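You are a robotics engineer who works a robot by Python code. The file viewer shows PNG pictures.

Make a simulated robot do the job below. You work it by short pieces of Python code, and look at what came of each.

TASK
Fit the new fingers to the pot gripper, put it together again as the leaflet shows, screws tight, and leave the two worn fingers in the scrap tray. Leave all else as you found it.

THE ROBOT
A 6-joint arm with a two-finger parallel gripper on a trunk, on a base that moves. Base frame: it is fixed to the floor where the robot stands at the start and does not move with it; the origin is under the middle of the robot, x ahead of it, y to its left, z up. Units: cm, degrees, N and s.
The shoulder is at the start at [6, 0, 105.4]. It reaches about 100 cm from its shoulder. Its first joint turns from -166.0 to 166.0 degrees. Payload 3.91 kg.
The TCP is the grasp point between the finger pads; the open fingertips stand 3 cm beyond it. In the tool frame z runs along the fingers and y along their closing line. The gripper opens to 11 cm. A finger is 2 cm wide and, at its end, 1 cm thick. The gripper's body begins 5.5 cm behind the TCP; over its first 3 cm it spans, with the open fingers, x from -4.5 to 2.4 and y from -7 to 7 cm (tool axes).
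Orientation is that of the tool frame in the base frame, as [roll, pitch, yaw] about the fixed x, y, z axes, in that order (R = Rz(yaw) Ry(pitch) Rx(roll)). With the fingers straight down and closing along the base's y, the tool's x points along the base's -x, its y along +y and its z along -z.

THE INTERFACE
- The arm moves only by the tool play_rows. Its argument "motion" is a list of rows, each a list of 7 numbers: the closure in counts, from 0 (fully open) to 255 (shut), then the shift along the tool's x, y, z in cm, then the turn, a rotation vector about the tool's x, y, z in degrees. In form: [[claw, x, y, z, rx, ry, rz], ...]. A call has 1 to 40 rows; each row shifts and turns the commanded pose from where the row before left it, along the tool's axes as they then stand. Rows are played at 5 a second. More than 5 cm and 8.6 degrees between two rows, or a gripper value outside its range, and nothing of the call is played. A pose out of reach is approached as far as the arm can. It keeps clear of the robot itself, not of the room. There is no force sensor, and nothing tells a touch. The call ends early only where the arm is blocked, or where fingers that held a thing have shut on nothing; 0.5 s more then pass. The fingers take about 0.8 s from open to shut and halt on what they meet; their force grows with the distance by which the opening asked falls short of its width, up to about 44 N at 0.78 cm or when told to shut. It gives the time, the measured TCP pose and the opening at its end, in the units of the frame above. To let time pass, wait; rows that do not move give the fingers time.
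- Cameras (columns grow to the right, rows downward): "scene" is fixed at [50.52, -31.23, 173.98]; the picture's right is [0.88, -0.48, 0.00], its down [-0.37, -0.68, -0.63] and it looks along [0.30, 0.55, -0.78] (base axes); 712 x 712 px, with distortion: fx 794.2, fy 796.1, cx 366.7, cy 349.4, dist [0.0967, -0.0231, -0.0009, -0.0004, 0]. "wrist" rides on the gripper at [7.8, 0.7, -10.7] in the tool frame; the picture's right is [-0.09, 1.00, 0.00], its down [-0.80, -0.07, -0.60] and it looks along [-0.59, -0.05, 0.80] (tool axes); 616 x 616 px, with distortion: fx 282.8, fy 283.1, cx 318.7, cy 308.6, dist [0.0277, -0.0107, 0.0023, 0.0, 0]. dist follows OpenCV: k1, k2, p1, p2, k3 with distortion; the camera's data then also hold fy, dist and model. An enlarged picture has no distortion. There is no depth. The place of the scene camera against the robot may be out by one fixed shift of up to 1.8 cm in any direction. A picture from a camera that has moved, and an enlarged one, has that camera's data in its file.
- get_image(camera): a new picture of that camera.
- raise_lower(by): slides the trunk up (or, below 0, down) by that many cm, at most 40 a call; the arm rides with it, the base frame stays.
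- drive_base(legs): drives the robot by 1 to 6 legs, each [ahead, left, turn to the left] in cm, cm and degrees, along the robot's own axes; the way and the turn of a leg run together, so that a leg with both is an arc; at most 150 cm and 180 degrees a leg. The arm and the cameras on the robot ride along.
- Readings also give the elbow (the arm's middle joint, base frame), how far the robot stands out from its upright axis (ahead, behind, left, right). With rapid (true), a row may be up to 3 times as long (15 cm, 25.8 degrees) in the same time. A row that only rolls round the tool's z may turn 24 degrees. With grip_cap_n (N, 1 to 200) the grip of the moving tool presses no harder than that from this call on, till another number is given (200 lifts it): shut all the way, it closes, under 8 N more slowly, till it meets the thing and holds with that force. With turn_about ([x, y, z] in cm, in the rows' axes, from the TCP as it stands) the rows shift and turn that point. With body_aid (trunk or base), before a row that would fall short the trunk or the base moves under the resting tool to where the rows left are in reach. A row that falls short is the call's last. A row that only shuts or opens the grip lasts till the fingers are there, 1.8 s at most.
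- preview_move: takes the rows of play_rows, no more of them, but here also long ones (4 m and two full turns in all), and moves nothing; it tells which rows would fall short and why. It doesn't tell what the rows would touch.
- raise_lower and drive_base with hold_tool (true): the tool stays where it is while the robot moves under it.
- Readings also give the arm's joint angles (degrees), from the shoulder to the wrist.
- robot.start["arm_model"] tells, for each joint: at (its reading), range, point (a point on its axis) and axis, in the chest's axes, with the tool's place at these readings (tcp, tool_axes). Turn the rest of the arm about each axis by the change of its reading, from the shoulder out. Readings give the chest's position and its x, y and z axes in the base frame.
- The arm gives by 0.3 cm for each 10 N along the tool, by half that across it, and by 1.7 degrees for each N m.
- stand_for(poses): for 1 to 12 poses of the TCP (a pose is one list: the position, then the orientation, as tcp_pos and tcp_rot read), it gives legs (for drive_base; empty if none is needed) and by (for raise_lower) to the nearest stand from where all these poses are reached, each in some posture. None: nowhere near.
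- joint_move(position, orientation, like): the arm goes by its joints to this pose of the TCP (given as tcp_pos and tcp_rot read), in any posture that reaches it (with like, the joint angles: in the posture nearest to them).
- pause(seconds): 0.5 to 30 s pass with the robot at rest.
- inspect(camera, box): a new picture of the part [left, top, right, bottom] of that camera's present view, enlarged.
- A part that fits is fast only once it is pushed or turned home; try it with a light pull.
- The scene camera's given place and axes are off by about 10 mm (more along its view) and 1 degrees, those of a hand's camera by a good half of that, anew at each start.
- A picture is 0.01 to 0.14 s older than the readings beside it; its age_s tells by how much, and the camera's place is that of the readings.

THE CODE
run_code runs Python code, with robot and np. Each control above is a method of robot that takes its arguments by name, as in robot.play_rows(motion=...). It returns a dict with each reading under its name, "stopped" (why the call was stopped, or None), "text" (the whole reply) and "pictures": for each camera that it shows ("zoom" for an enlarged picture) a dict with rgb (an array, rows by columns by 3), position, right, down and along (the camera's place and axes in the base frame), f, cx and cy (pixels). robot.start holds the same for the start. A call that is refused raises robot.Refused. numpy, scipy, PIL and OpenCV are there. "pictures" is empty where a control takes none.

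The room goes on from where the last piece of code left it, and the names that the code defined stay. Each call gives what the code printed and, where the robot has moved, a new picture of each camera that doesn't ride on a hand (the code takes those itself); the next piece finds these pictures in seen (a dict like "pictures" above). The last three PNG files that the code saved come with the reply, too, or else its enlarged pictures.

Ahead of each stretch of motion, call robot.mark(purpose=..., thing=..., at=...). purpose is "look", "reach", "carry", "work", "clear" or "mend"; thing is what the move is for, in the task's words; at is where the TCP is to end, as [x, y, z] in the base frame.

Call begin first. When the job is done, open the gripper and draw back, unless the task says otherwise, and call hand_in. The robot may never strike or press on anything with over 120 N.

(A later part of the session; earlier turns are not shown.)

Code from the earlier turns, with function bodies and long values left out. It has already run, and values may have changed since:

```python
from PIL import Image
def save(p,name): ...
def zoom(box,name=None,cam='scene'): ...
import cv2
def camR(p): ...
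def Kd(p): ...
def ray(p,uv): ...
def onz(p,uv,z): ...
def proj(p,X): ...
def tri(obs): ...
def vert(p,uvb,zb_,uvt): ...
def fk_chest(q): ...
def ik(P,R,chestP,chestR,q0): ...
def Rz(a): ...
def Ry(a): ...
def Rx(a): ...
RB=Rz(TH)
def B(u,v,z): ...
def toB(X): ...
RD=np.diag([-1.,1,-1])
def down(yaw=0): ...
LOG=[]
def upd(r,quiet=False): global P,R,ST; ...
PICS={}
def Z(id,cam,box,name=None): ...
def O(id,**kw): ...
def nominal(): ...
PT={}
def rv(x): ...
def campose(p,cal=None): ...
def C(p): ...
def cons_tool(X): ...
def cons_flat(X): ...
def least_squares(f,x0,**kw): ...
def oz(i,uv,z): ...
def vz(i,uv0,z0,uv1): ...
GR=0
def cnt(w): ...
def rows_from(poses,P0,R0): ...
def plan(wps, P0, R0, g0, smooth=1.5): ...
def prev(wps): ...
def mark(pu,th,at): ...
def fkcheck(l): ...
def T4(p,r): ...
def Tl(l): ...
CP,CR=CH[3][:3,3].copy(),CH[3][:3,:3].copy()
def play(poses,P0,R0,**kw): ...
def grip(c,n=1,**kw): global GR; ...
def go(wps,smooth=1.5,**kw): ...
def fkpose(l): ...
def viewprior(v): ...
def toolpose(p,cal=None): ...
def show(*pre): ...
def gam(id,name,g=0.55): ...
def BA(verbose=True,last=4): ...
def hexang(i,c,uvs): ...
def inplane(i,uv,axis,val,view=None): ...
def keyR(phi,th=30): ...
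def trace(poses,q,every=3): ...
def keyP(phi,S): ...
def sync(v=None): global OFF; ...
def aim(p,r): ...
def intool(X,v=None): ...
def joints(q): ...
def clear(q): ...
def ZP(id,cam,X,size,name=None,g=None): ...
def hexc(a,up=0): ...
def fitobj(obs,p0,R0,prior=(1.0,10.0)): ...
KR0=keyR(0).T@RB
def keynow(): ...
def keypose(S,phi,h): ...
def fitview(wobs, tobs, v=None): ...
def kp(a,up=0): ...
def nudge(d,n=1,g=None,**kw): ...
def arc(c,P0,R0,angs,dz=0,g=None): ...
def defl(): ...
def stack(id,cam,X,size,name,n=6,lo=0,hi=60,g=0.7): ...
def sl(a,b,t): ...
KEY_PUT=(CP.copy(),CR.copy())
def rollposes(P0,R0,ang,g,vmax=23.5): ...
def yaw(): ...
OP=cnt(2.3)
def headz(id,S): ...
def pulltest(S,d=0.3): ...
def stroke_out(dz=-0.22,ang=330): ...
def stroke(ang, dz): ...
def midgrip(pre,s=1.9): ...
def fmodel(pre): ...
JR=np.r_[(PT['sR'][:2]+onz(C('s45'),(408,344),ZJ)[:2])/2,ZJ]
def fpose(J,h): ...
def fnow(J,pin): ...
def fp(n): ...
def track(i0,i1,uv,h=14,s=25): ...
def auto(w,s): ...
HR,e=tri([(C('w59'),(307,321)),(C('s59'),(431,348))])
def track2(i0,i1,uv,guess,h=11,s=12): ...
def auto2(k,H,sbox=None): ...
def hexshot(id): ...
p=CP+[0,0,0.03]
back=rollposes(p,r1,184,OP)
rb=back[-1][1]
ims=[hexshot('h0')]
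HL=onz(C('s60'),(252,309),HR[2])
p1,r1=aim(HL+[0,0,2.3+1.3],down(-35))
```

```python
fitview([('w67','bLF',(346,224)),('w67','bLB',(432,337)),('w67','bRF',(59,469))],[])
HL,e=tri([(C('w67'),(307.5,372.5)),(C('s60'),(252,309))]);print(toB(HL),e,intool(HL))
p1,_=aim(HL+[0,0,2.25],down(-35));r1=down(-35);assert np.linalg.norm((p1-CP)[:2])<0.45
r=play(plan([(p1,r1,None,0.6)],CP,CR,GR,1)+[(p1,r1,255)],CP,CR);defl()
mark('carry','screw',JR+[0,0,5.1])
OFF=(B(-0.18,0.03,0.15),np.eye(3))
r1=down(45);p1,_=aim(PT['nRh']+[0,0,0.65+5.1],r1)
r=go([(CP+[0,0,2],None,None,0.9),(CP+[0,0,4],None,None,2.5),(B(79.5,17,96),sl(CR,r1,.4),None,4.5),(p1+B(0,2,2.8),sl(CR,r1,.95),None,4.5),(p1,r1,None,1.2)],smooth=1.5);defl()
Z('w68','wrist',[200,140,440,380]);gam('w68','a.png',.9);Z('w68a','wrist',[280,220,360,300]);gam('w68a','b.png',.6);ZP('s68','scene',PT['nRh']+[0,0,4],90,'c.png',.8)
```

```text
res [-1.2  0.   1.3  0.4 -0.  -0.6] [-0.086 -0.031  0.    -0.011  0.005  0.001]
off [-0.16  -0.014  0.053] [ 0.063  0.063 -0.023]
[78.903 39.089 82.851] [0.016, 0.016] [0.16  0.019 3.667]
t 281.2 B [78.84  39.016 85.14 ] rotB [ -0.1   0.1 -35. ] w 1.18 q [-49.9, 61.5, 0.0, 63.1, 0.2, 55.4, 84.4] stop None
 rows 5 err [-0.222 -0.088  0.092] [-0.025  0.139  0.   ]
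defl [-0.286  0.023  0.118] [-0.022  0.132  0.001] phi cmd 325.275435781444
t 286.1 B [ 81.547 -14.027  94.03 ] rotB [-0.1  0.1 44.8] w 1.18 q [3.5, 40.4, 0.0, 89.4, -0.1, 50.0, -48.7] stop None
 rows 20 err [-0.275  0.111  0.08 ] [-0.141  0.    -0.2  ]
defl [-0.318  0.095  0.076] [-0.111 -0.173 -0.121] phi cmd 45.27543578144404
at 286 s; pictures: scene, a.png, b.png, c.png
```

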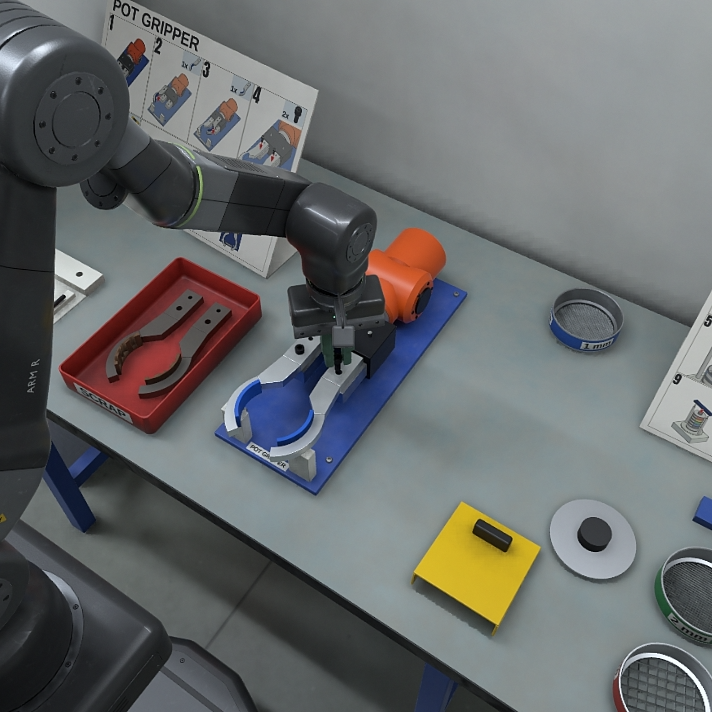

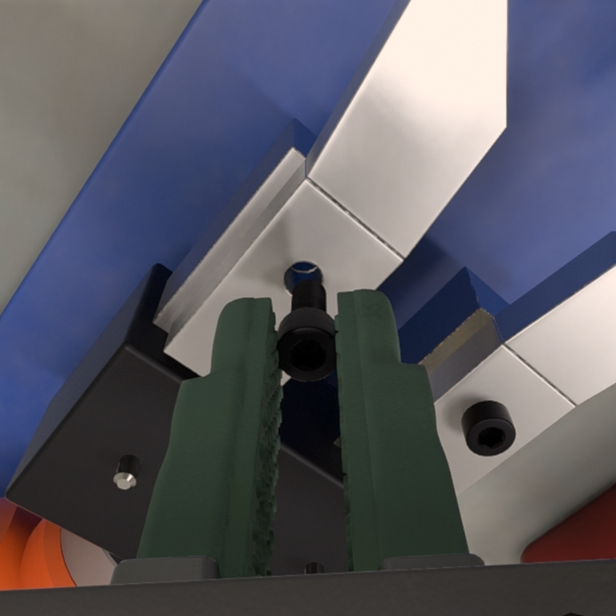

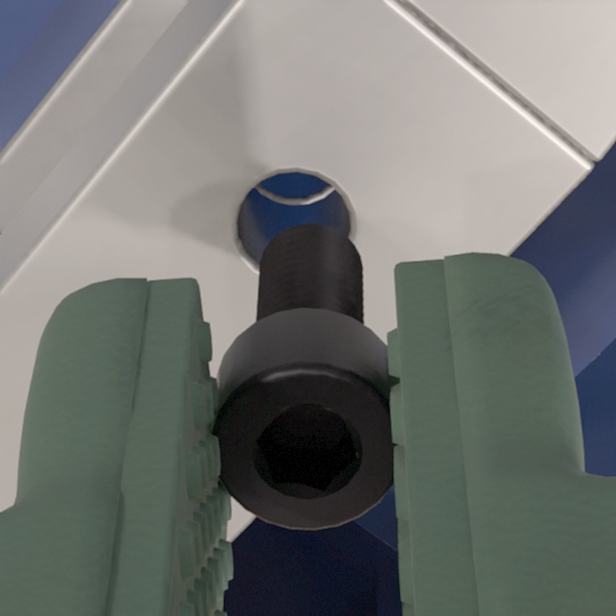

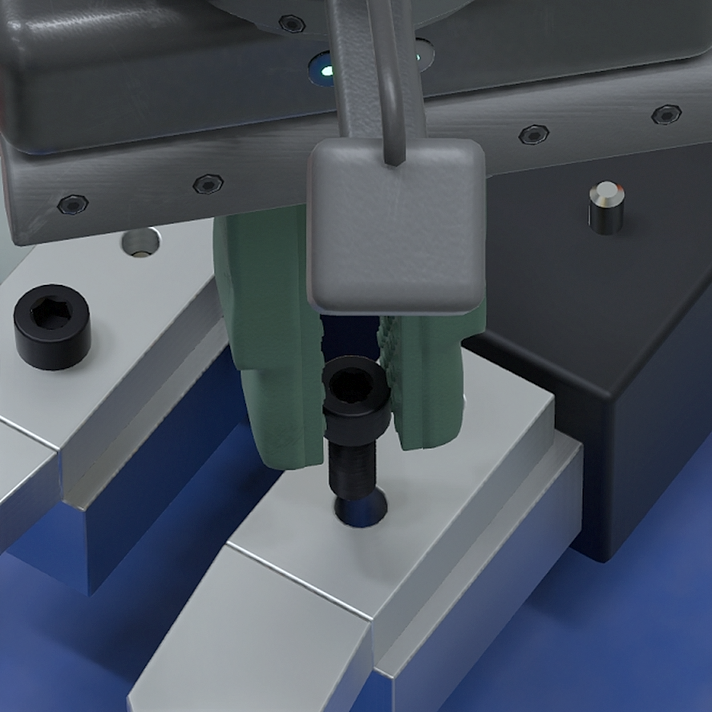

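```python
WO=[('w68','nRsO',(306,179)),('w68','nRsI',(403,258)),('w68','nLsI',(504,345)),('w68','nLsO',(576,405)),('w68','pinR',(124,482)),('w68','jRfO',(293,148))]
TO=[('s68',PT['T_s4'],(73,204)),('s68',PT['T_s3'],(208,184)),('s68',PT['T_s2'],(534.5,134)),('s68',PT['T_s1'],(666.5,114))]
fitview(WO+[('w68a','nRh',(296,223)),('w68','sL',(490.5,436))],TO)
print([intool(tri([(C('w68a'),a),(C('s68'),b)])[0]) for a,b in[((307,452),(356,382)),((310,272),(353,482))]])
SH=inplane('w68a',(307,452),2,2.3);STP=inplane('w68a',(310,272),2,5.06);print(SH,STP)
Pt,Rt=toolpose(len(LOG));d=Pt+Rt@STP-PT['nRh'];print(toB(d),proj(C('s68'),[Pt+Rt@SH,Pt+Rt@STP]))
assert np.linalg.norm(d[:2])<0.35
r=nudge(-d+[0,0,0.13],2);d=auto2(69,'nRh')
```

```text
res [ 0.6 -0.9  0.9  0.7 -0.6 -1.  -1.   0.4  0.5  1.   0.1 -0.6  0.   1.
  0.7  1.  -0.  -0.3  0.4 -0.6 -1.  -0.2 -0.4 -0.2] [-0.016 -0.002 -0.01  -0.035 -0.101 -0.002]
off [-0.252  0.095  0.049] [-0.016 -0.126 -0.171]
[array([ 0.158, -0.007,  1.967]), array([-0.238, -0.002,  5.295])]
[-0.063  0.002  2.3  ] [-0.122  0.014  5.06 ]
[0.015 0.16  0.589] [[351.612 383.181]
 [352.732 479.249]]
t 286.8 B [ 81.604 -14.217  93.5  ] rotB [ 0.1  0.1 44.9] w 1.18 q [3.7, 40.9, 0.0, 89.5, 0.0, 49.5, -48.9] stop None
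 rows 2 err [-0.203  0.082  0.009] [ 0.     0.141 -0.1  ]
6 4
res [ 0.3 -0.8  0.6  0.9 -0.8 -0.8 -1.   0.7  0.1  1.5 -0.1 -0.7  0.4 -0.2
  0.8 -0.4 -0.7  0.1 -0.   0.1] [-0.044  0.011  0.059  0.061 -0.023  0.021]
off [-0.23   0.111  0.061] [-0.025 -0.051 -0.179]
tip-hole [0.016 0.015 0.142]
at 287 s; pictures: scene, b.png, c.png
```

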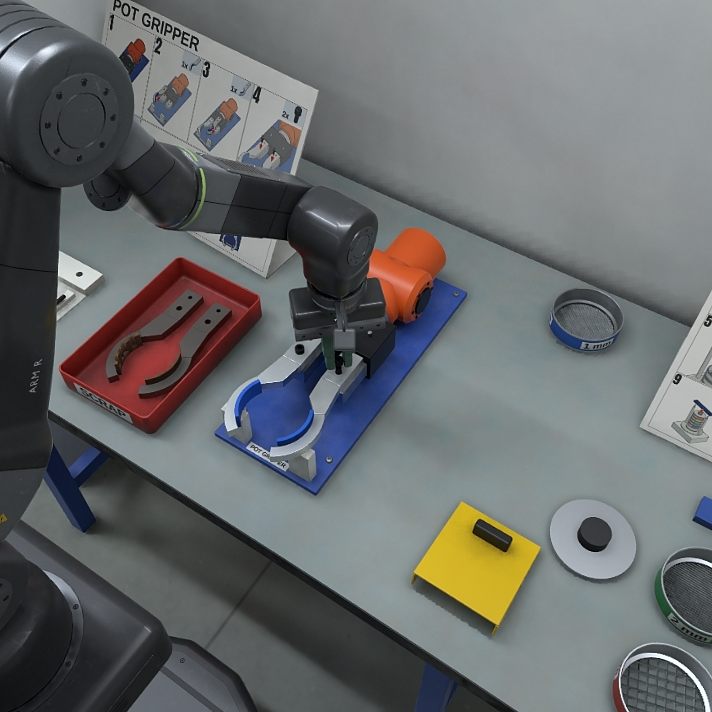

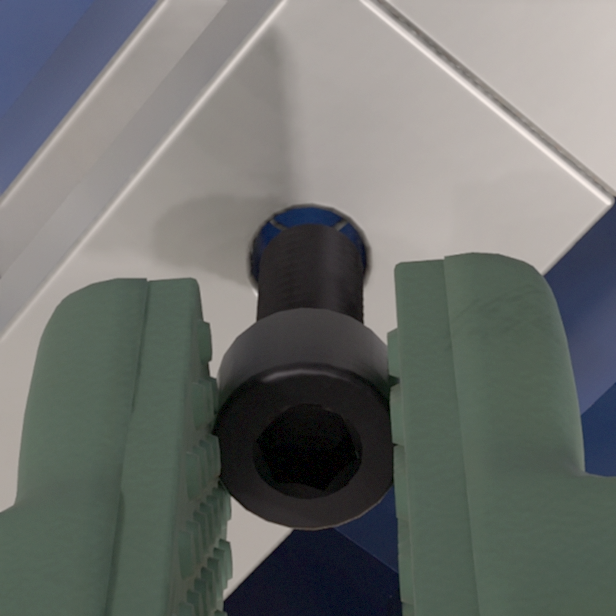

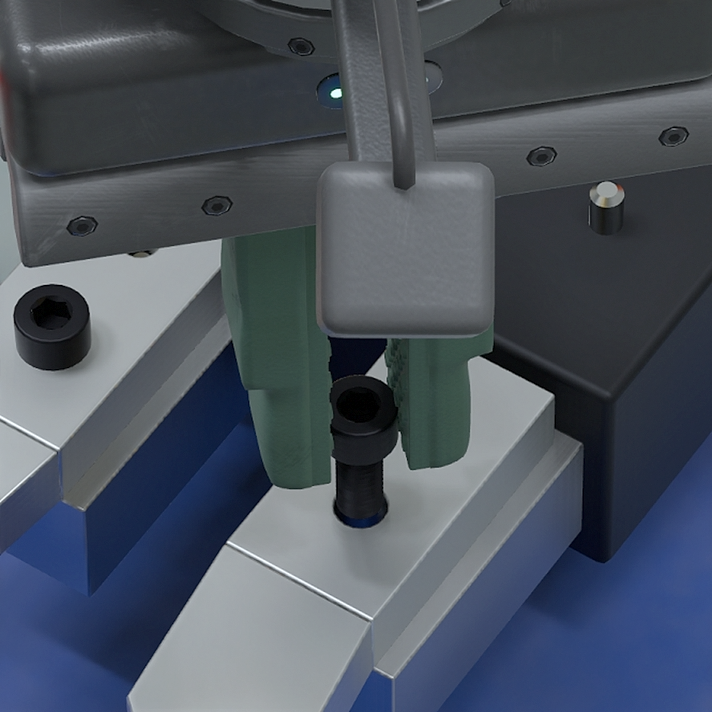

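```python
r=go([(CP+B(-0.01,-0.01,-0.45),None,None,0.2),(CP+B(0.04,0.02,-1.7),None,None,0.35)],smooth=1);defl();d=auto2(70,'nRh')
ZP('s70s','scene',PT['sR'],40,'a.png',0.55);print(proj(C('s70s'),[PT['sR'],PT['sR']+[0,0,1]]))
```

```text
t 288.4 B [ 81.564 -14.332  92.23 ] rotB [-0.   0.1 44.9] w 1.18 q [3.8, 42.4, 0.0, 89.8, -0.1, 47.7, -49.0] stop None
 rows 7 err [-0.282 -0.054  0.439] [-0.071  0.071 -0.1  ]
defl [-0.367  0.012  0.439] [-0.103 -0.112 -0.117] phi cmd 45.27543578144404
5 4
res [ 0.5 -0.2  0.8  1.1 -1.2 -0.7 -0.   1.4 -0.  -0.3  0.  -0.   0.7 -0.4
 -0.9 -0.1  0.  -0.3] [-0.073  0.02  -0.001  0.022 -0.05   0.006]
off [-0.316  0.03   0.367] [-0.043 -0.09  -0.13 ]
tip-hole [-0.027 -0.048 -1.252]
[[367.106 359.137]
 [365.63  288.195]]
at 288 s; pictures: scene, b.png, c.png, a.png
```

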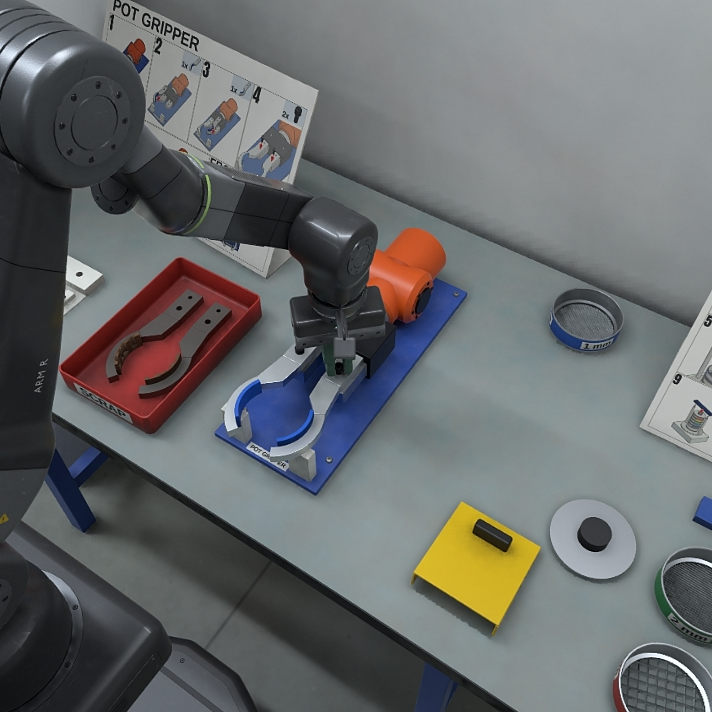

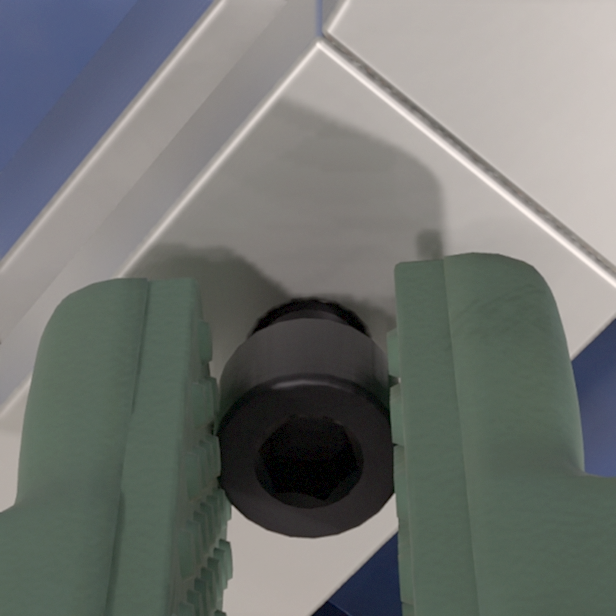

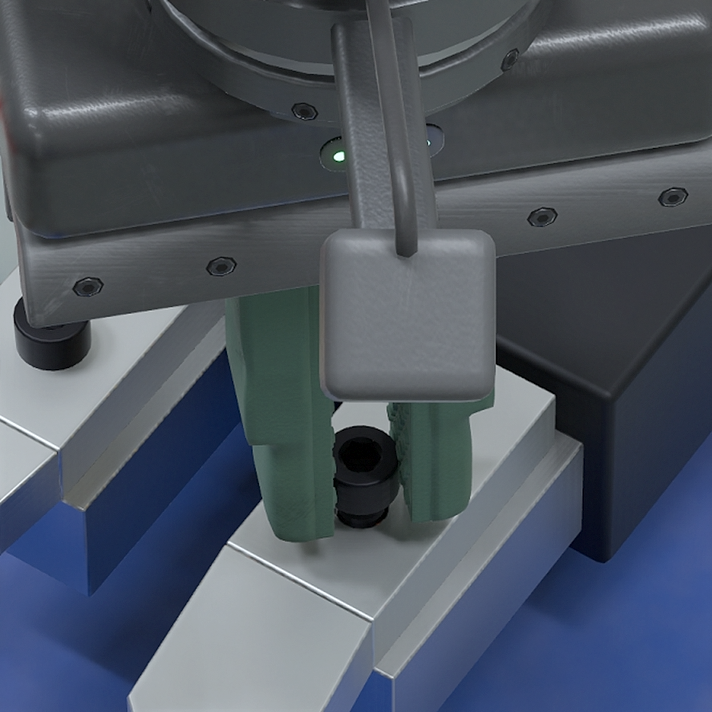

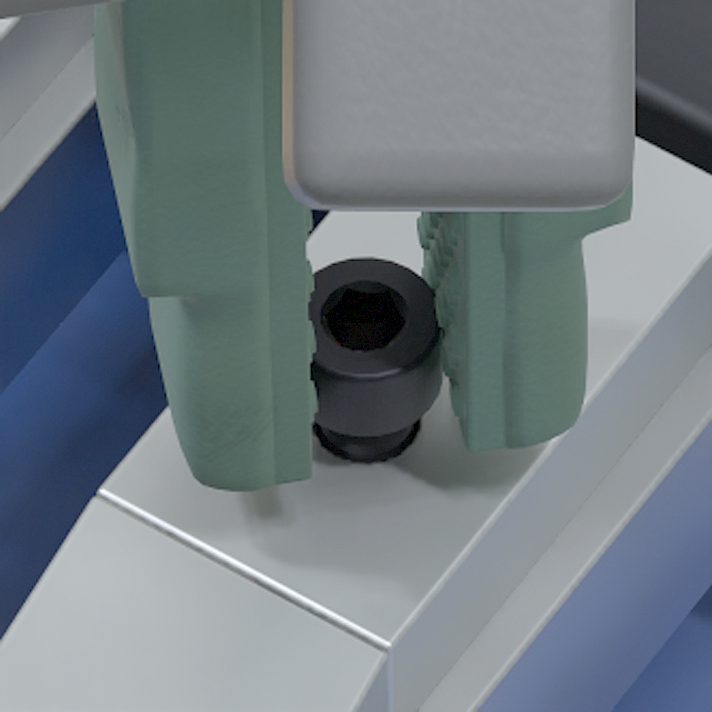

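```python
mark('work','right screw',JR+[0,0,4.6])
def topedge(id,x=352):
    g=cv2.GaussianBlur(PICS[id]['rgb'].astype(np.float32),(0,0),1)[:,x-3:x+4,1].mean(1);d=np.diff(g[240:330]);k=d.argmin();return round(240.5+k+(d[k-1]-d[k+1])/(2*(d[k-1]-2*d[k]+d[k+1])),1)
print(topedge('s70s'))
r=play(rollposes(CP,CR,-213,255),CP,CR);defl()
ZP('s71','scene',PT['sR'],40);ims=[PICS['s71']['rgb'][200:560,220:520]];y0=topedge('s71');print(y0)
if y0-topedge('s70s')>2.5:
  for k,dz in enumerate([0.07,-0.1,-0.1,-0.1]):
    r=stroke(-330,dz);defl()
    ZP(f's71_{k}','scene',PT['sR'],40);ims.append(PICS[f's71_{k}']['rgb'][200:560,220:520]);y=topedge(f's71_{k}');print(y)
    if r['stopped'] or y-y0<4: break
    y0=y
Image.fromarray((255*(np.hstack(ims)/255)**.55).astype(np.uint8)).save('a.png')
```

```text
258.0
t 291.0 B [ 81.777 -14.105  92.08 ] rotB [  -0.1    0.4 -167.8] w 1.17 q [3.8, 42.4, 0.0, 89.8, 0.3, 47.2, 163.4] stop None
 rows 11 err [-0.07   0.173  0.289] [ 0.182 -0.37   0.2  ]
defl [-0.175  0.162  0.286] [ 0.151 -0.589  0.208] phi cmd 192.27543578144406
262.9
t 299.5 B [ 81.654 -14.187  91.79 ] rotB [   0.     0.1 -168.3] w 1.18 q [3.8, 42.7, 0.0, 90.0, 0.1, 47.0, 164.1] stop None
 rows 34 err [-0.193  0.091 -0.071] [ 0.021 -0.098 -0.3  ]
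defl [-0.295  0.137 -0.135] [ 0.026 -0.254 -0.352] phi cmd 192.27543578144406
271.1
t 307.7 B [ 81.649 -14.196  91.74 ] rotB [  -0.2    0.4 -168.4] w 1.18 q [3.9, 42.7, 0.0, 90.0, 0.4, 46.9, 163.8] stop None
 rows 34 err [-0.198  0.083 -0.021] [ 0.278 -0.351 -0.399]
defl [-0.29   0.162 -0.043] [ 0.223 -0.376 -0.344] phi cmd 192.2754357814441
279.6
t 316.1 B [ 81.604 -14.217  91.67 ] rotB [  -0.2    0.3 -168.4] w 1.18 q [3.9, 42.8, 0.0, 90.0, 0.5, 46.9, 163.8] stop None
 rows 34 err [-0.243  0.062  0.009] [ 0.257 -0.253 -0.399]
defl [-0.327  0.178 -0.042] [ 0.307 -0.276 -0.417] phi cmd 192.27543578144412
287.6
t 324.7 B [ 81.577 -14.225  91.62 ] rotB [  -0.     0.1 -168.4] w 1.18 q [3.8, 42.9, 0.0, 89.9, 0.2, 47.1, 164.1] stop None
 rows 34 err [-0.27   0.053  0.059] [ 0.02  -0.098 -0.4  ]
defl [-0.333  0.18   0.059] [ 0.107 -0.083 -0.413] phi cmd 192.27543578144414
295.6
at 325 s; pictures: scene, a.png
```

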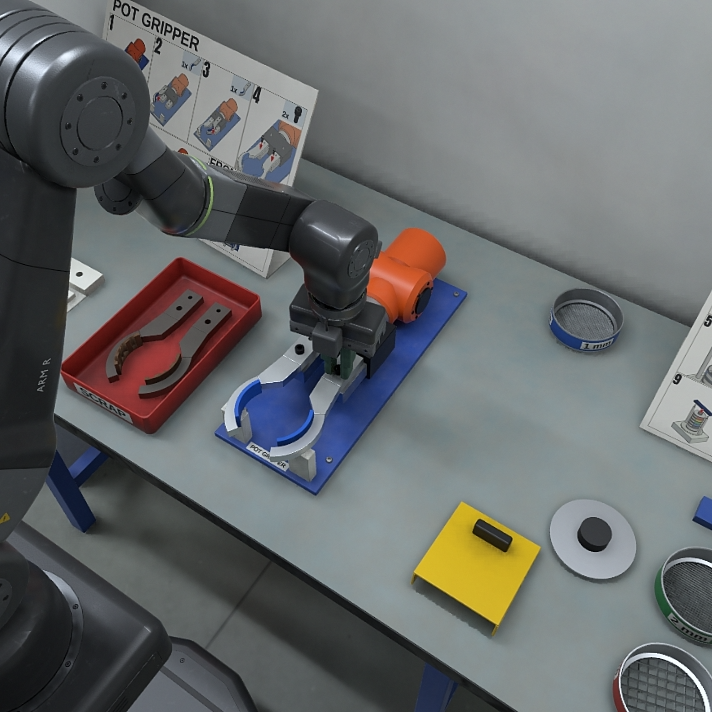

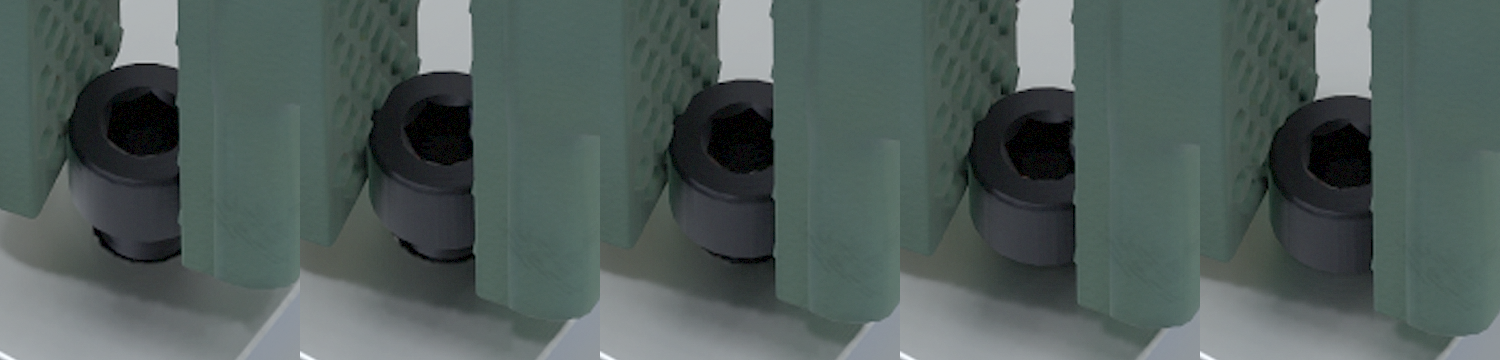

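```python
p=CP+[0,0,0.0];r1=CR@Rz(-6);back=rollposes(p,r1,324,OP);rb=back[-1][1]
r=play([(CP,CR,OP),(p,r1,OP)]+back+[(p,rb,255)]+rollposes(p,rb,-245,255),CP,CR);defl();ims=[hexshot('h2')]
r=play(rollposes(CP,CR,-40,255,8),CP,CR);defl();ims.append(hexshot('h3'))
Image.fromarray(np.hstack(ims)).save('a.png');ZP('s72','scene',PT['sR'],40,'b.png',0.55);print(topedge('s72'))
```

```text
t 332.1 B [ 81.556 -14.157  91.57 ] rotB [ -0.1   0.1 -83.3] w 1.18 q [3.7, 42.9, 0.0, 89.9, 0.1, 47.1, 79.1] stop None
 rows 30 err [-0.29   0.121  0.009] [ 0.087  0.111 -0.3  ]
defl [-0.268  0.244  0.046] [ 0.031 -0.054 -0.245] phi cmd 277.2754357814441
t 333.5 B [ 81.499 -14.137  91.65 ] rotB [  -0.2    0.2 -122.9] w 1.14 q [3.9, 43.0, 0.0, 89.8, 0.3, 47.2, 118.5] stop None
 rows 6 err [-0.348  0.141  0.089] [0.277 0.059 0.1  ]
defl [-0.342  0.094  0.02 ] [0.198 0.005 0.012] phi cmd 237.27543578144406
302.7
at 334 s; pictures: scene, a.png, b.png
```

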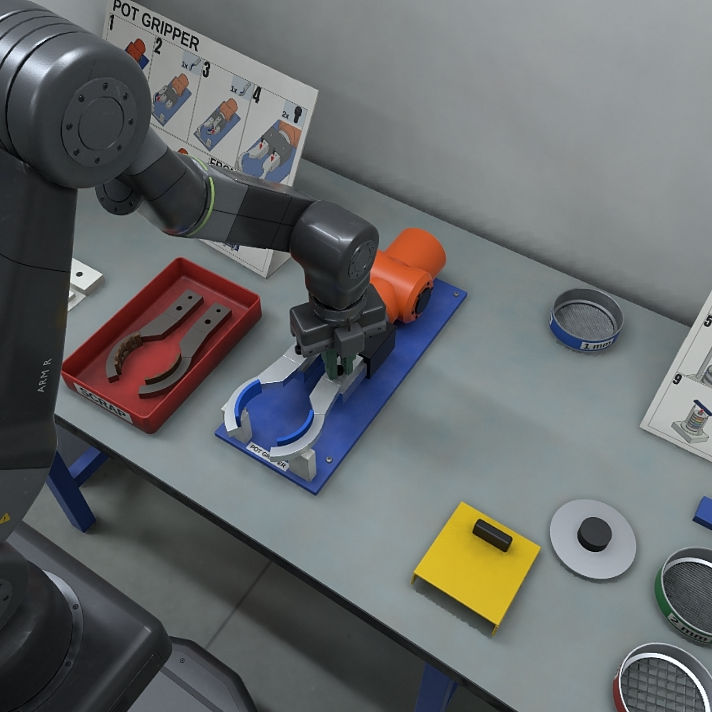

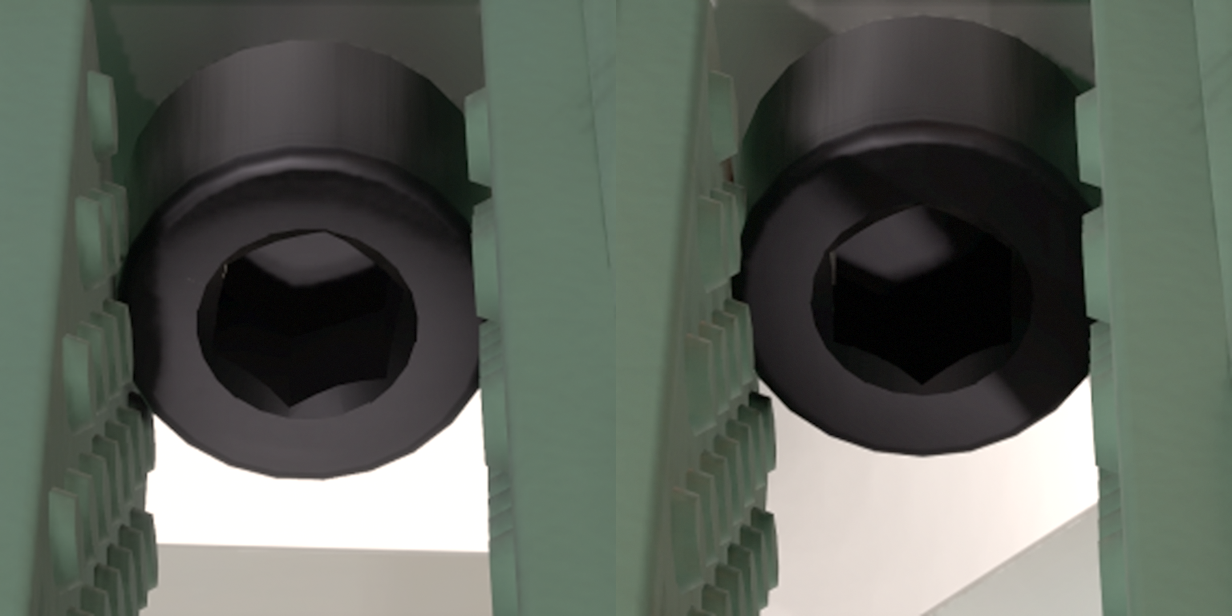

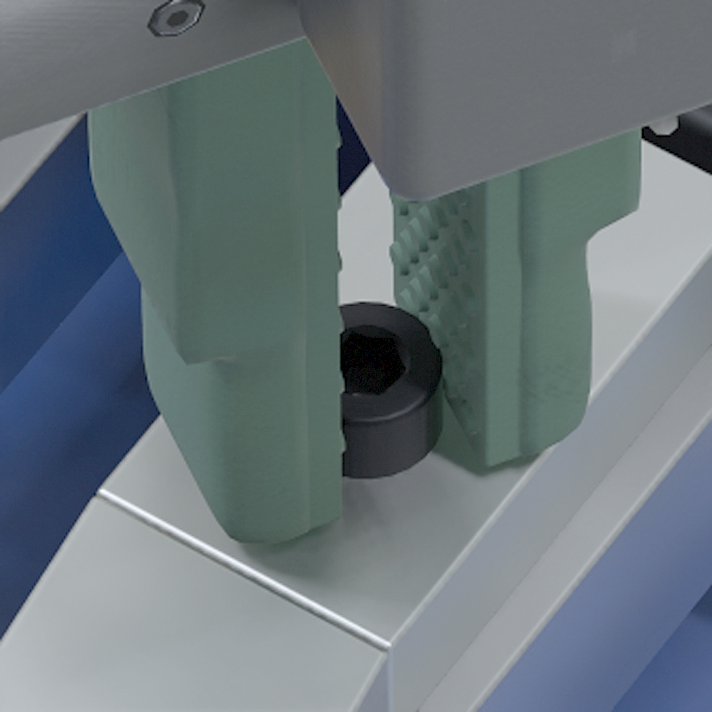

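```python
mark('clear','right screw',CP+[0,0,3])
grip(OP)
zk_=PT['k6'][2]
a=(onz(C('s67'),(23,517),zk_)+onz(C('s67'),(10,526),zk_))/2;b=onz(C('s67'),(163,596),zk_);c=(onz(C('s67'),(397,575),zk_)+onz(C('s67'),(407,580),zk_))/2
print(toB(a),toB(b),toB(c),toB(KEY_PUT[0]))
pk,rk=KEY_PUT
mark('reach','hex key',pk)
p1=pk-rk[:,2]*2.2
wps=[(CP+[0,0,2],None,None,1.5),(B(78,3,95),down(-45),None,4.5),(B(73.5,20,93),RB@Ry(-10)@Rz(30)@RD,None,4.5),(p1-rk[:,2]*2.5+B(0,-1,0),rk,cnt(1.35),4.5),(p1,rk,None,1.5)]
ps=plan(wps,CP,CR,GR,2);trace(ps,np.array(ST['joint angles']),4)
t=robot.preview_move(motion=rows_from(ps,CP,CR))['text'];print(t)
if 'every row' in t:
    r=go(wps,smooth=2);defl()
    Z('w73','wrist',[170,90,440,360]);gam('w73','a.png',.7);stack('s73R','scene',PT['sR'],40,'b.png',hi=80);stack('s73L','scene',PT['sL'],40,'c.png',hi=80)
```

```text
t 334.3 B [ 81.499 -14.137  91.57 ] rotB [   0.2    0.  -123. ] w 2.35 q [3.8, 42.9, 0.0, 90.0, -0.2, 46.8, 119.0] stop None
[70.621 40.594 81.822] [70.901 35.936 81.822] [74.419 31.73  81.822] [69.707 37.519 83.492]
0 [ 81.8 -14.3  92. ] [  4.  43.   0.  89.   0.  48. 119.] 0.0
4 [80.8 -9.7 93.9] [ -2.  39.   0.  92.   0.  49. 103.] 0.0
8 [79.3 -2.6 94.5] [-10.  37.   0.  95.   0.  48.  80.] 0.0
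12 [77.6  4.4 94.8] [-20.  36.   0.  97.  -1.  47.  59.] 0.0
16 [75.7 11.5 94. ] [-31.  36.   0. 100.  -6.  41.  42.] 0.0
20 [73.9 18.6 93.2] [-41.  37.   0. 101. -11.  35.  25.] 0.0
24 [71.1 26.3 90.9] [-52.  42.   0. 104. -33.  29.  26.] 0.0
28 [68.2 34.1 88.3] [-60.  48.   0. 105. -63.  26.  33.] 0.0
32 [68.6 37.4 85.4] [-61.  53.   0. 102. -73.  26.  35.] 0.0
every row is in reach
t 342.0 B [68.52  37.441 85.28 ] rotB [-29.8   0.   93.4] w 1.34 q [-61.3, 53.0, 0.0, 101.8, -72.9, 26.0, 35.0] stop None
 rows 33 err [-0.099 -0.004 -0.122] [-0.07  -0.057 -0.393]
defl [-0.22  -0.045  0.003] [-0.154 -0.037 -0.531] phi cmd 93.62751589996878
at 342 s; pictures: scene, a.png, b.png, c.png
```

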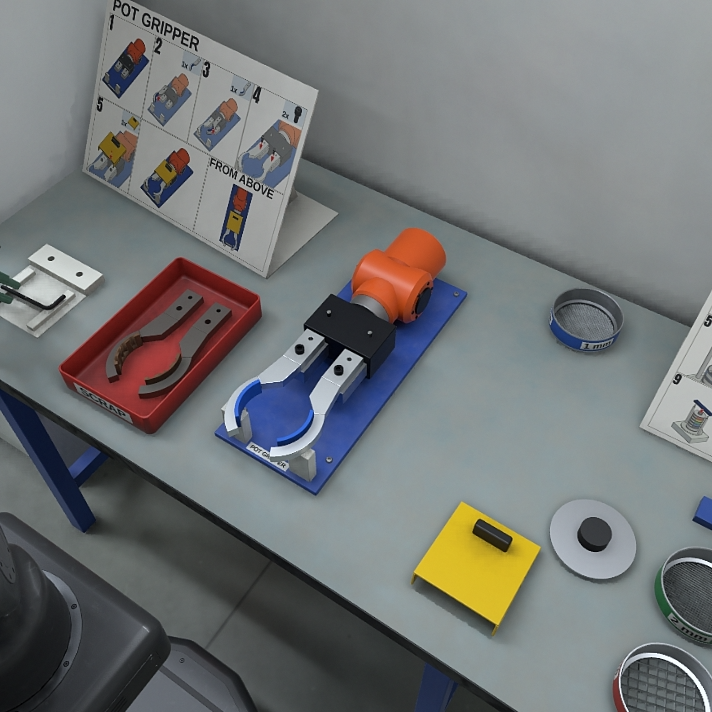

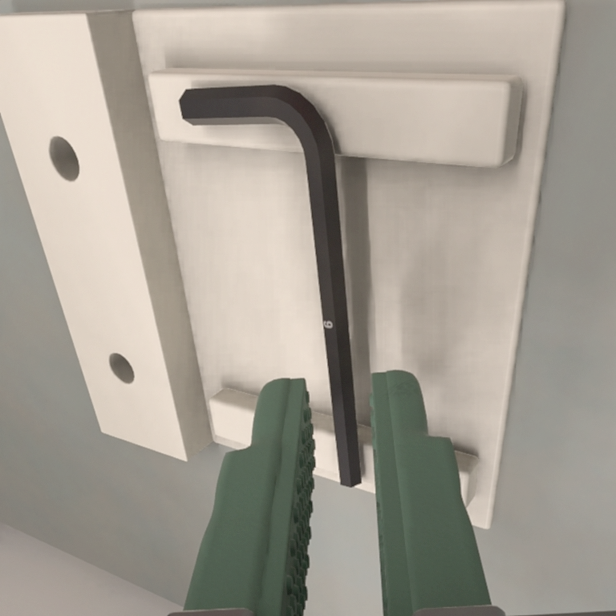

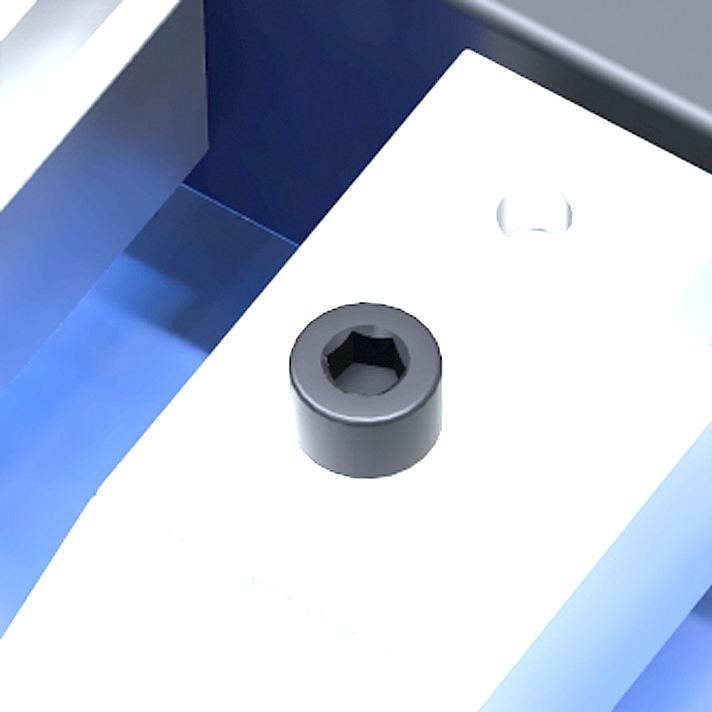

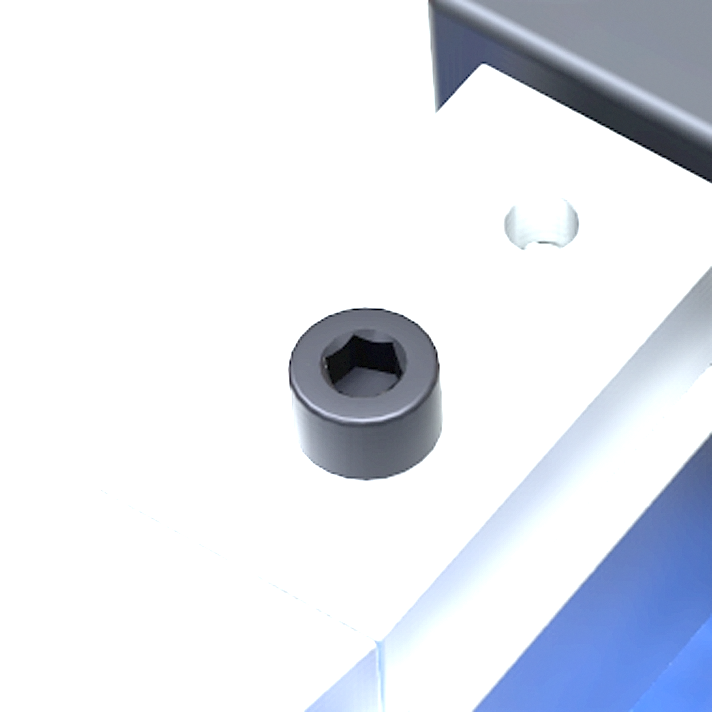

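```python
def hexang2(i,c,uvs,z):
    d=np.array([oz(i,uv,z-0.015) for uv in uvs])-oz(i,c,z);a=np.arctan2(d[:,1],d[:,0]);return (np.degrees(a)%60).round(1),round(np.degrees(np.angle(np.exp(6j*a).mean()))/6%60,1)
zs=PT['sL'][2]
print('R',hexang2('h3',(306,297),[(303,205),(396,251),(395,343),(305,385),(217,340),(215,247)],zs),hexang2('s73R',(365.5,359.5),[(354,331),(396,338),(324,355)],zs))
print('L',hexang2('h1',(303,283),[(322,366),(399,310),(380,220),(226,343)],zs),hexang2('s73L',(363.5,363.5),[(355,335),(396,345),(323,357)],zs))
fitview([('w73','hR',(64.5,158.5)),('w73','hL',(121.5,368.5)),('w73','bLF',(187,461)),('w73','bLB',(102,433)),('w73','bRF',(87,13))],[])
print(intool(b-[0,0,.3]),intool(a-[0,0,.3]),intool(c-[0,0,.3]),proj(C('w73'),b))
kl=(a-b)/np.linalg.norm(a-b);Rk=RB@Rz(3.55)@Ry(-30)@Rz(90)@RD
Pk=b-[0,0,.3]+kl*1.55-Rk[:,2]*2.42
p1,r1=aim(Pk,Rk);print(toB(p1),toB(pk))
r=go([(p1,r1,None,0.7)]);defl()
Z('w74','wrist',[200,110,440,350],'a.png')
```

```text
R (array([54.1, 51.9, 50.5, 51.9, 53. , 51.4]), np.float64(52.1)) (array([51.6, 46.6, 54.3]), np.float64(50.8))
L (array([49.4, 49.2, 50.9, 51.6]), np.float64(50.3)) (array([48.8, 42.1, 50.5]), np.float64(47.2))
res [-0.2  0.1  0.5 -0.  -0.   0.4 -0.1 -0.9 -0.2  0.2] [ 0.065  0.095  0.006 -0.002  0.007 -0.006]
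off [-0.03   0.024 -0.002] [-0.129 -0.078 -0.47 ]
[1.66  0.003 4.47 ] [-3.007  0.01   4.461] [ 6.063 -2.83   6.099] [[329.506 323.733]]
[69.63  37.384 83.62 ] [69.707 37.519 83.492]
t 343.4 B [69.583 37.39  83.71 ] rotB [-30.2   0.   94. ] w 1.34 q [-59.4, 55.3, 0.0, 101.2, -79.2, 24.7, 39.3] stop None
 rows 5 err [-0.047  0.006  0.09 ] [-0.114 -0.278 -0.02 ]
defl [-0.169  0.032  0.175] [-0.006 -0.274 -0.122] phi cmd 93.85128014939995
at 343 s; pictures: scene, a.png
```

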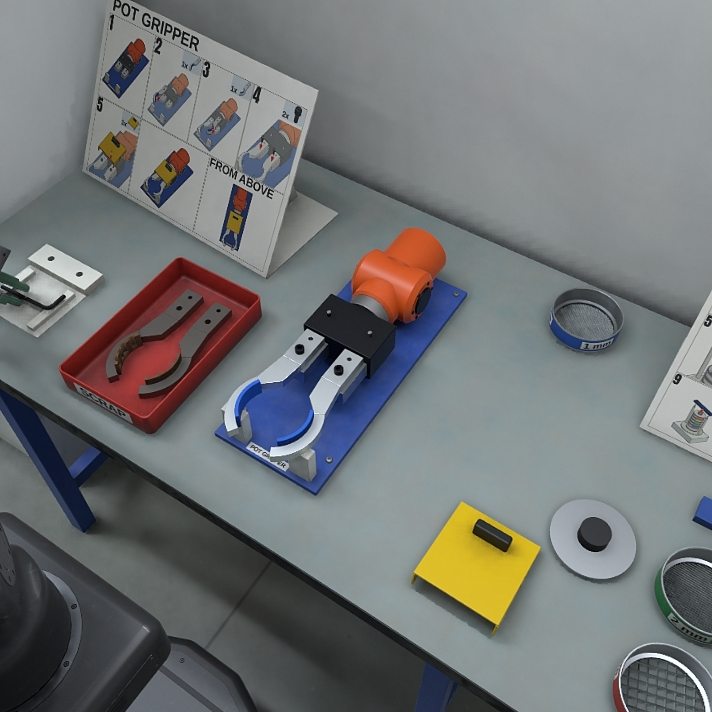

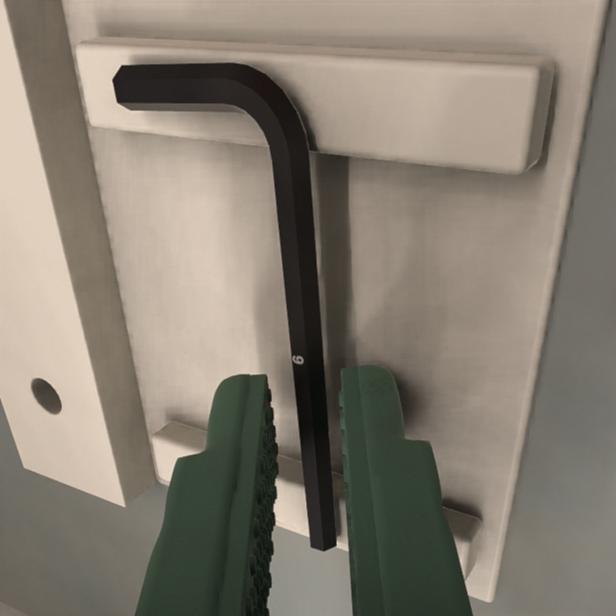

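```python
fitview([('w74','hL',(47,396)),('w74','bLF',(125,507)),('w74','bLB',(24,468)),('w74',b,(298,360)),('w74',c,(115,91))],[])
print(intool(b-[0,0,.3]),intool(a-[0,0,.3]),intool(c-[0,0,.3]))
```

```text
res [-0.2  0.5 -0.2  0.1  0.  -0.5  0.6 -0.6 -0.5  0.4] [ 0.047  0.013  0.053  0.013  0.001 -0.012]
off [-0.022  0.     0.176] [-0.086 -0.298 -0.124]
[1.534 0.114 2.563] [-3.133  0.084  2.583] [ 5.969 -2.672  4.184]
at 343 s; pictures: none, as the robot has not moved
```

```python
p1=CP+CR@[0,0.08,0.12]
r=play([(p1,CR,GR),(p1,CR,255)],CP,CR);defl()
KEY_PICK=(CP.copy(),CR.copy(),len(LOG))
Z('w75','wrist',[200,110,440,350])
assert 0.35<ST['gripper_width']<0.7
TIP=np.array([5.98,-2.78,4.06]);KR=KR0.copy()
OFF=(B(-0.2,0,0.1),np.eye(3))
p1,r1=aim(*keypose(PT['sL'],170.3,1.0))
mark('carry','hex key',keypose(PT['sL'],170.3,-0.4)[0])
r=go([(CP+[0,0,4],None,None,2),(p1+B(-1,8,3.0),sl(CR,r1,.85),None,4.5),(p1+[0,0,1.5],r1,None,3),(p1,r1,None,1)],smooth=2);defl()
Z('w76','wrist',[130,40,430,340]);gam('w76','c.png',.8)
ZP('w76a','wrist',PT['sL']+[0,0,1.3],110,'a.png',0.55);ZP('s76','scene',PT['sL']+[0,0,1.5],60,'b.png',0.55)
```

```text
t 344.3 B [69.624 37.425 83.74 ] rotB [-30.4   0.   93.9] w 0.49 q [-59.5, 55.4, 0.0, 101.1, -79.2, 24.9, 39.4] stop None
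 rows 2 err [0.004 0.041 0.264] [-0.101 -0.477 -0.12 ]
defl [-0.175  0.065  0.301] [-0.065 -0.413 -0.186] phi cmd 93.85128014939995
t 349.0 B [75.975 -4.632 94.69 ] rotB [ 60.2   0.1 170.3] w 0.49 q [-26.1, 51.4, 0.0, 98.4, -45.8, 79.7, -114.5] stop None
 rows 21 err [-0.286  0.     0.186] [-0.214 -0.065 -0.   ]
defl [-0.318 -0.066  0.16 ] [-0.11  -0.06  -0.123] phi cmd 170.3
at 349 s; pictures: scene, c.png, a.png, b.png
```

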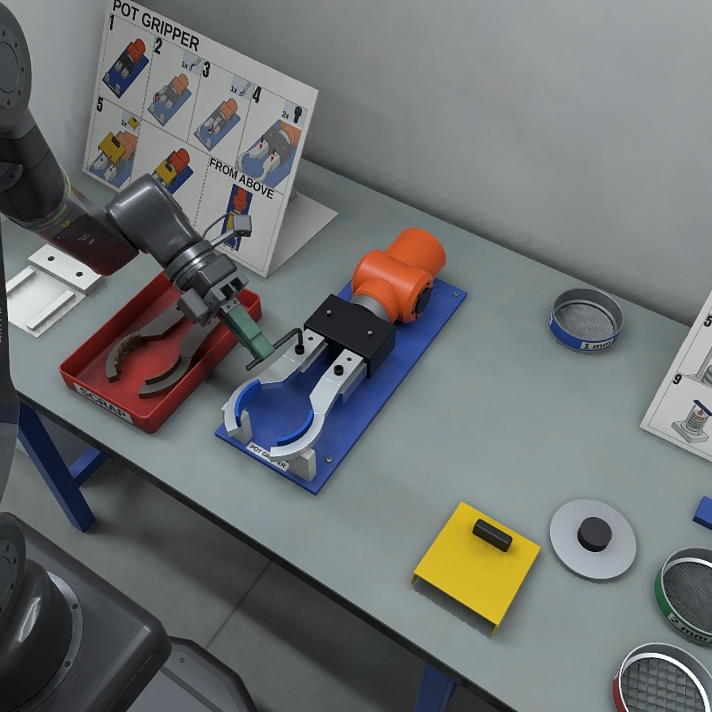

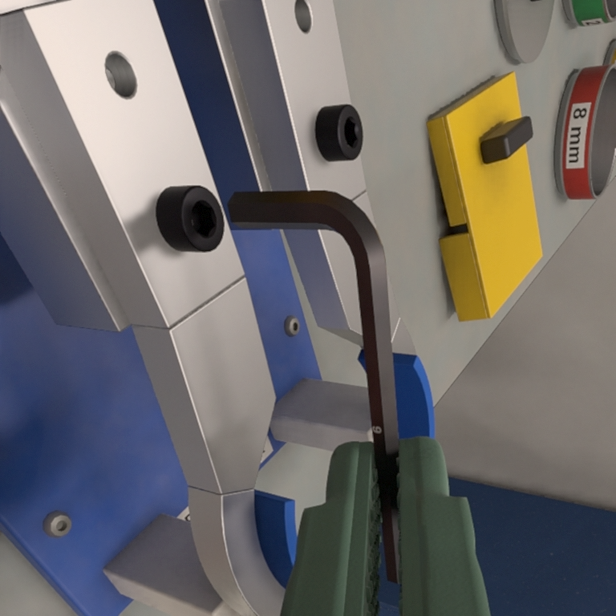

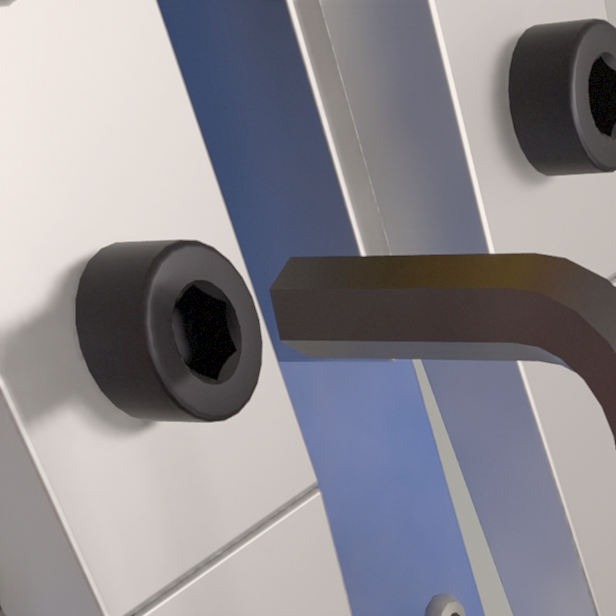

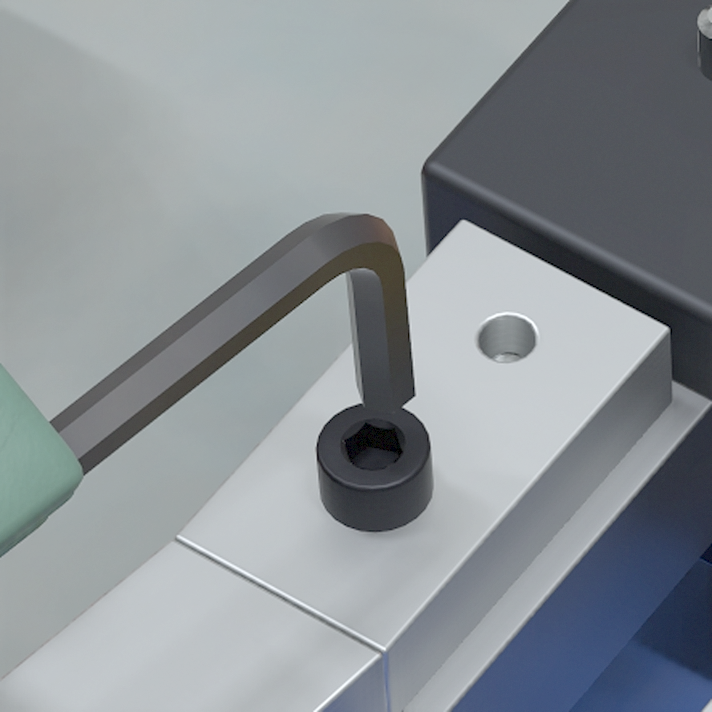

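```python
for n,uv in dict(nLp=(507.5,338),nLeO=(464,219),nLeI=(668,328),nLsO=(178,537),nLsI=(384,652)).items(): PT[n]=onz(C('s76'),uv,88.35)
fitview([('w76a','sL',(207.5,332)),('w76a','nLsI',(319,484)),('w76','nLp',(121,75)),('w76','nLsO',(169,328)),('w76','nLeO',(36,8)),('w76','scrFL',(61,524.5)),('w76','scrFR',(295,326))],[])
obs=[('w76a',hexc(120),(270,290)),('w76a',hexc(60),(280,341)),('w76a',hexc(180),(291,257)),('w76a',hexc(0),(309,358)),
('s76',hexc(0),(364,404)),('s76',hexc(240),(414,394)),('w76',[4.47,-.3,3.17],(377,430)),
('s76',[[2,.3,3.17-.173],[8,.3,3.17-.173]],(78,458)),('s76',[[2,0,3.17-.346],[8,0,3.17-.346]],(84,473)),('s76',[[2,0,3.17-.346],[8,0,3.17-.346]],(330,279)),
('w76a',[hexc(180),hexc(180,2)],(520,253)),('w76a',[hexc(120),hexc(120,2)],(500,288)),('s76',[hexc(240),hexc(240,2)],(405,280))]
TIP,KR=fitobj(obs,TIP,KR0);keynow();show('sL')
```

```text
res [ 3.  -0.5 -0.  -0.8  2.6  1.5  1.1 -2.7 -7.7  2.6 -0.4 -0.1 -0.4  0.7] [ 0.101  0.266  0.077 -0.01   0.061 -0.101]
off [-0.064  0.124  0.206] [-0.118 -0.042  0.013]
fit res [ 0.8 -0.5  0.5 -1.   0.2  1.7  0.3  0.4 -2.3  1.  -1.2  1.  -3.1 -1.3
 11.  -9.  -3.5 -0.2  1.8 -1.2] d [ 0.021 -0.023  0.254 -2.392  0.384 -1.838]
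tip [81.722 -7.829 90.136] rot [ -2.291   0.41  168.468]
sL [81.597 -7.736 89.166]
at 349 s; pictures: none, as the robot has not moved
```

```python
fitview([('w76a','sL',(207.5,332)),('w76a','nLsI',(319,484)),('w76','nLp',(121,75)),('w76','nLsO',(169,328)),('w76','scrFL',(61,524.5)),('w76','scrFR',(295,326))],[])
del obs[7]
TIP,KR=fitobj(obs,np.array([5.98,-2.78,4.06]),KR0);keynow();show('sL');print(TIP)
Z('s76b','scene',[190,270,320,400],'a.png')
```

```text
res [ 0.7 -0.1 -0.9 -0.   0.3  0.4  0.1 -1.6 -0.8  1.6  0.   0.6] [ 0.12   0.168 -0.007  0.044 -0.042  0.016]
off [-0.094  0.029  0.122] [-0.072 -0.101 -0.135]
fit res [ 0.2 -0.5  0.5 -0.8 -0.9  0.4  0.3 -0.4 -1.3  1.  -0.5  0.1 -0.1 -1.4
 -0.3 -1.1 -1.  -0.4 -1.9] d [ 0.044  0.006  0.118 -2.808  0.919 -0.089]
tip [81.729 -7.838 90.149] rot [ -2.756   1.028 170.055]
sL [81.597 -7.736 89.166]
[ 6.024 -2.774  4.178]
at 349 s; pictures: a.png
```

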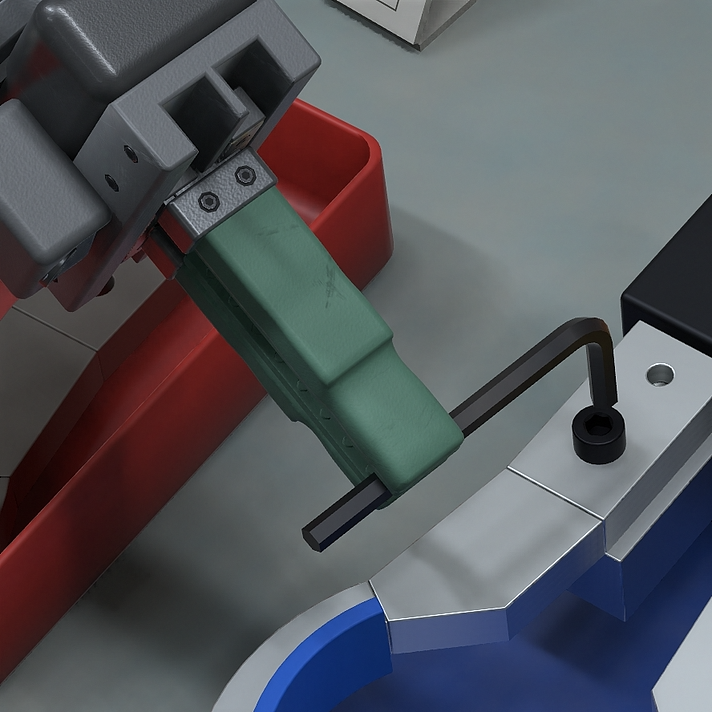

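```python
r=go([(*aim(*keypose(PT['sL'],170.3,0.22)),None,0.4,1.5)]);defl()
Z('w77','wrist',[130,40,430,340]);gam('w77','c.png',.8)
ZP('w77a','wrist',PT['sL']+[0,0,.8],110,'a.png',0.55);ZP('s77','scene',PT['sL']+[0,0,.5],40,'b.png',0.5)
```

```text
t 350.0 B [76.178 -4.424 93.88 ] rotB [ 62.8  -0.8 170.2] w 0.49 q [-26.8, 53.6, 0.0, 97.4, -46.2, 81.7, -114.0] stop None
 rows 4 err [-0.053 -0.07   0.144] [-0.085 -0.221 -0.301]
defl [-0.209  0.047  0.224] [-0.093 -0.283 -0.243] phi cmd 170.4347849620287
at 350 s; pictures: scene, c.png, a.png, b.png
```

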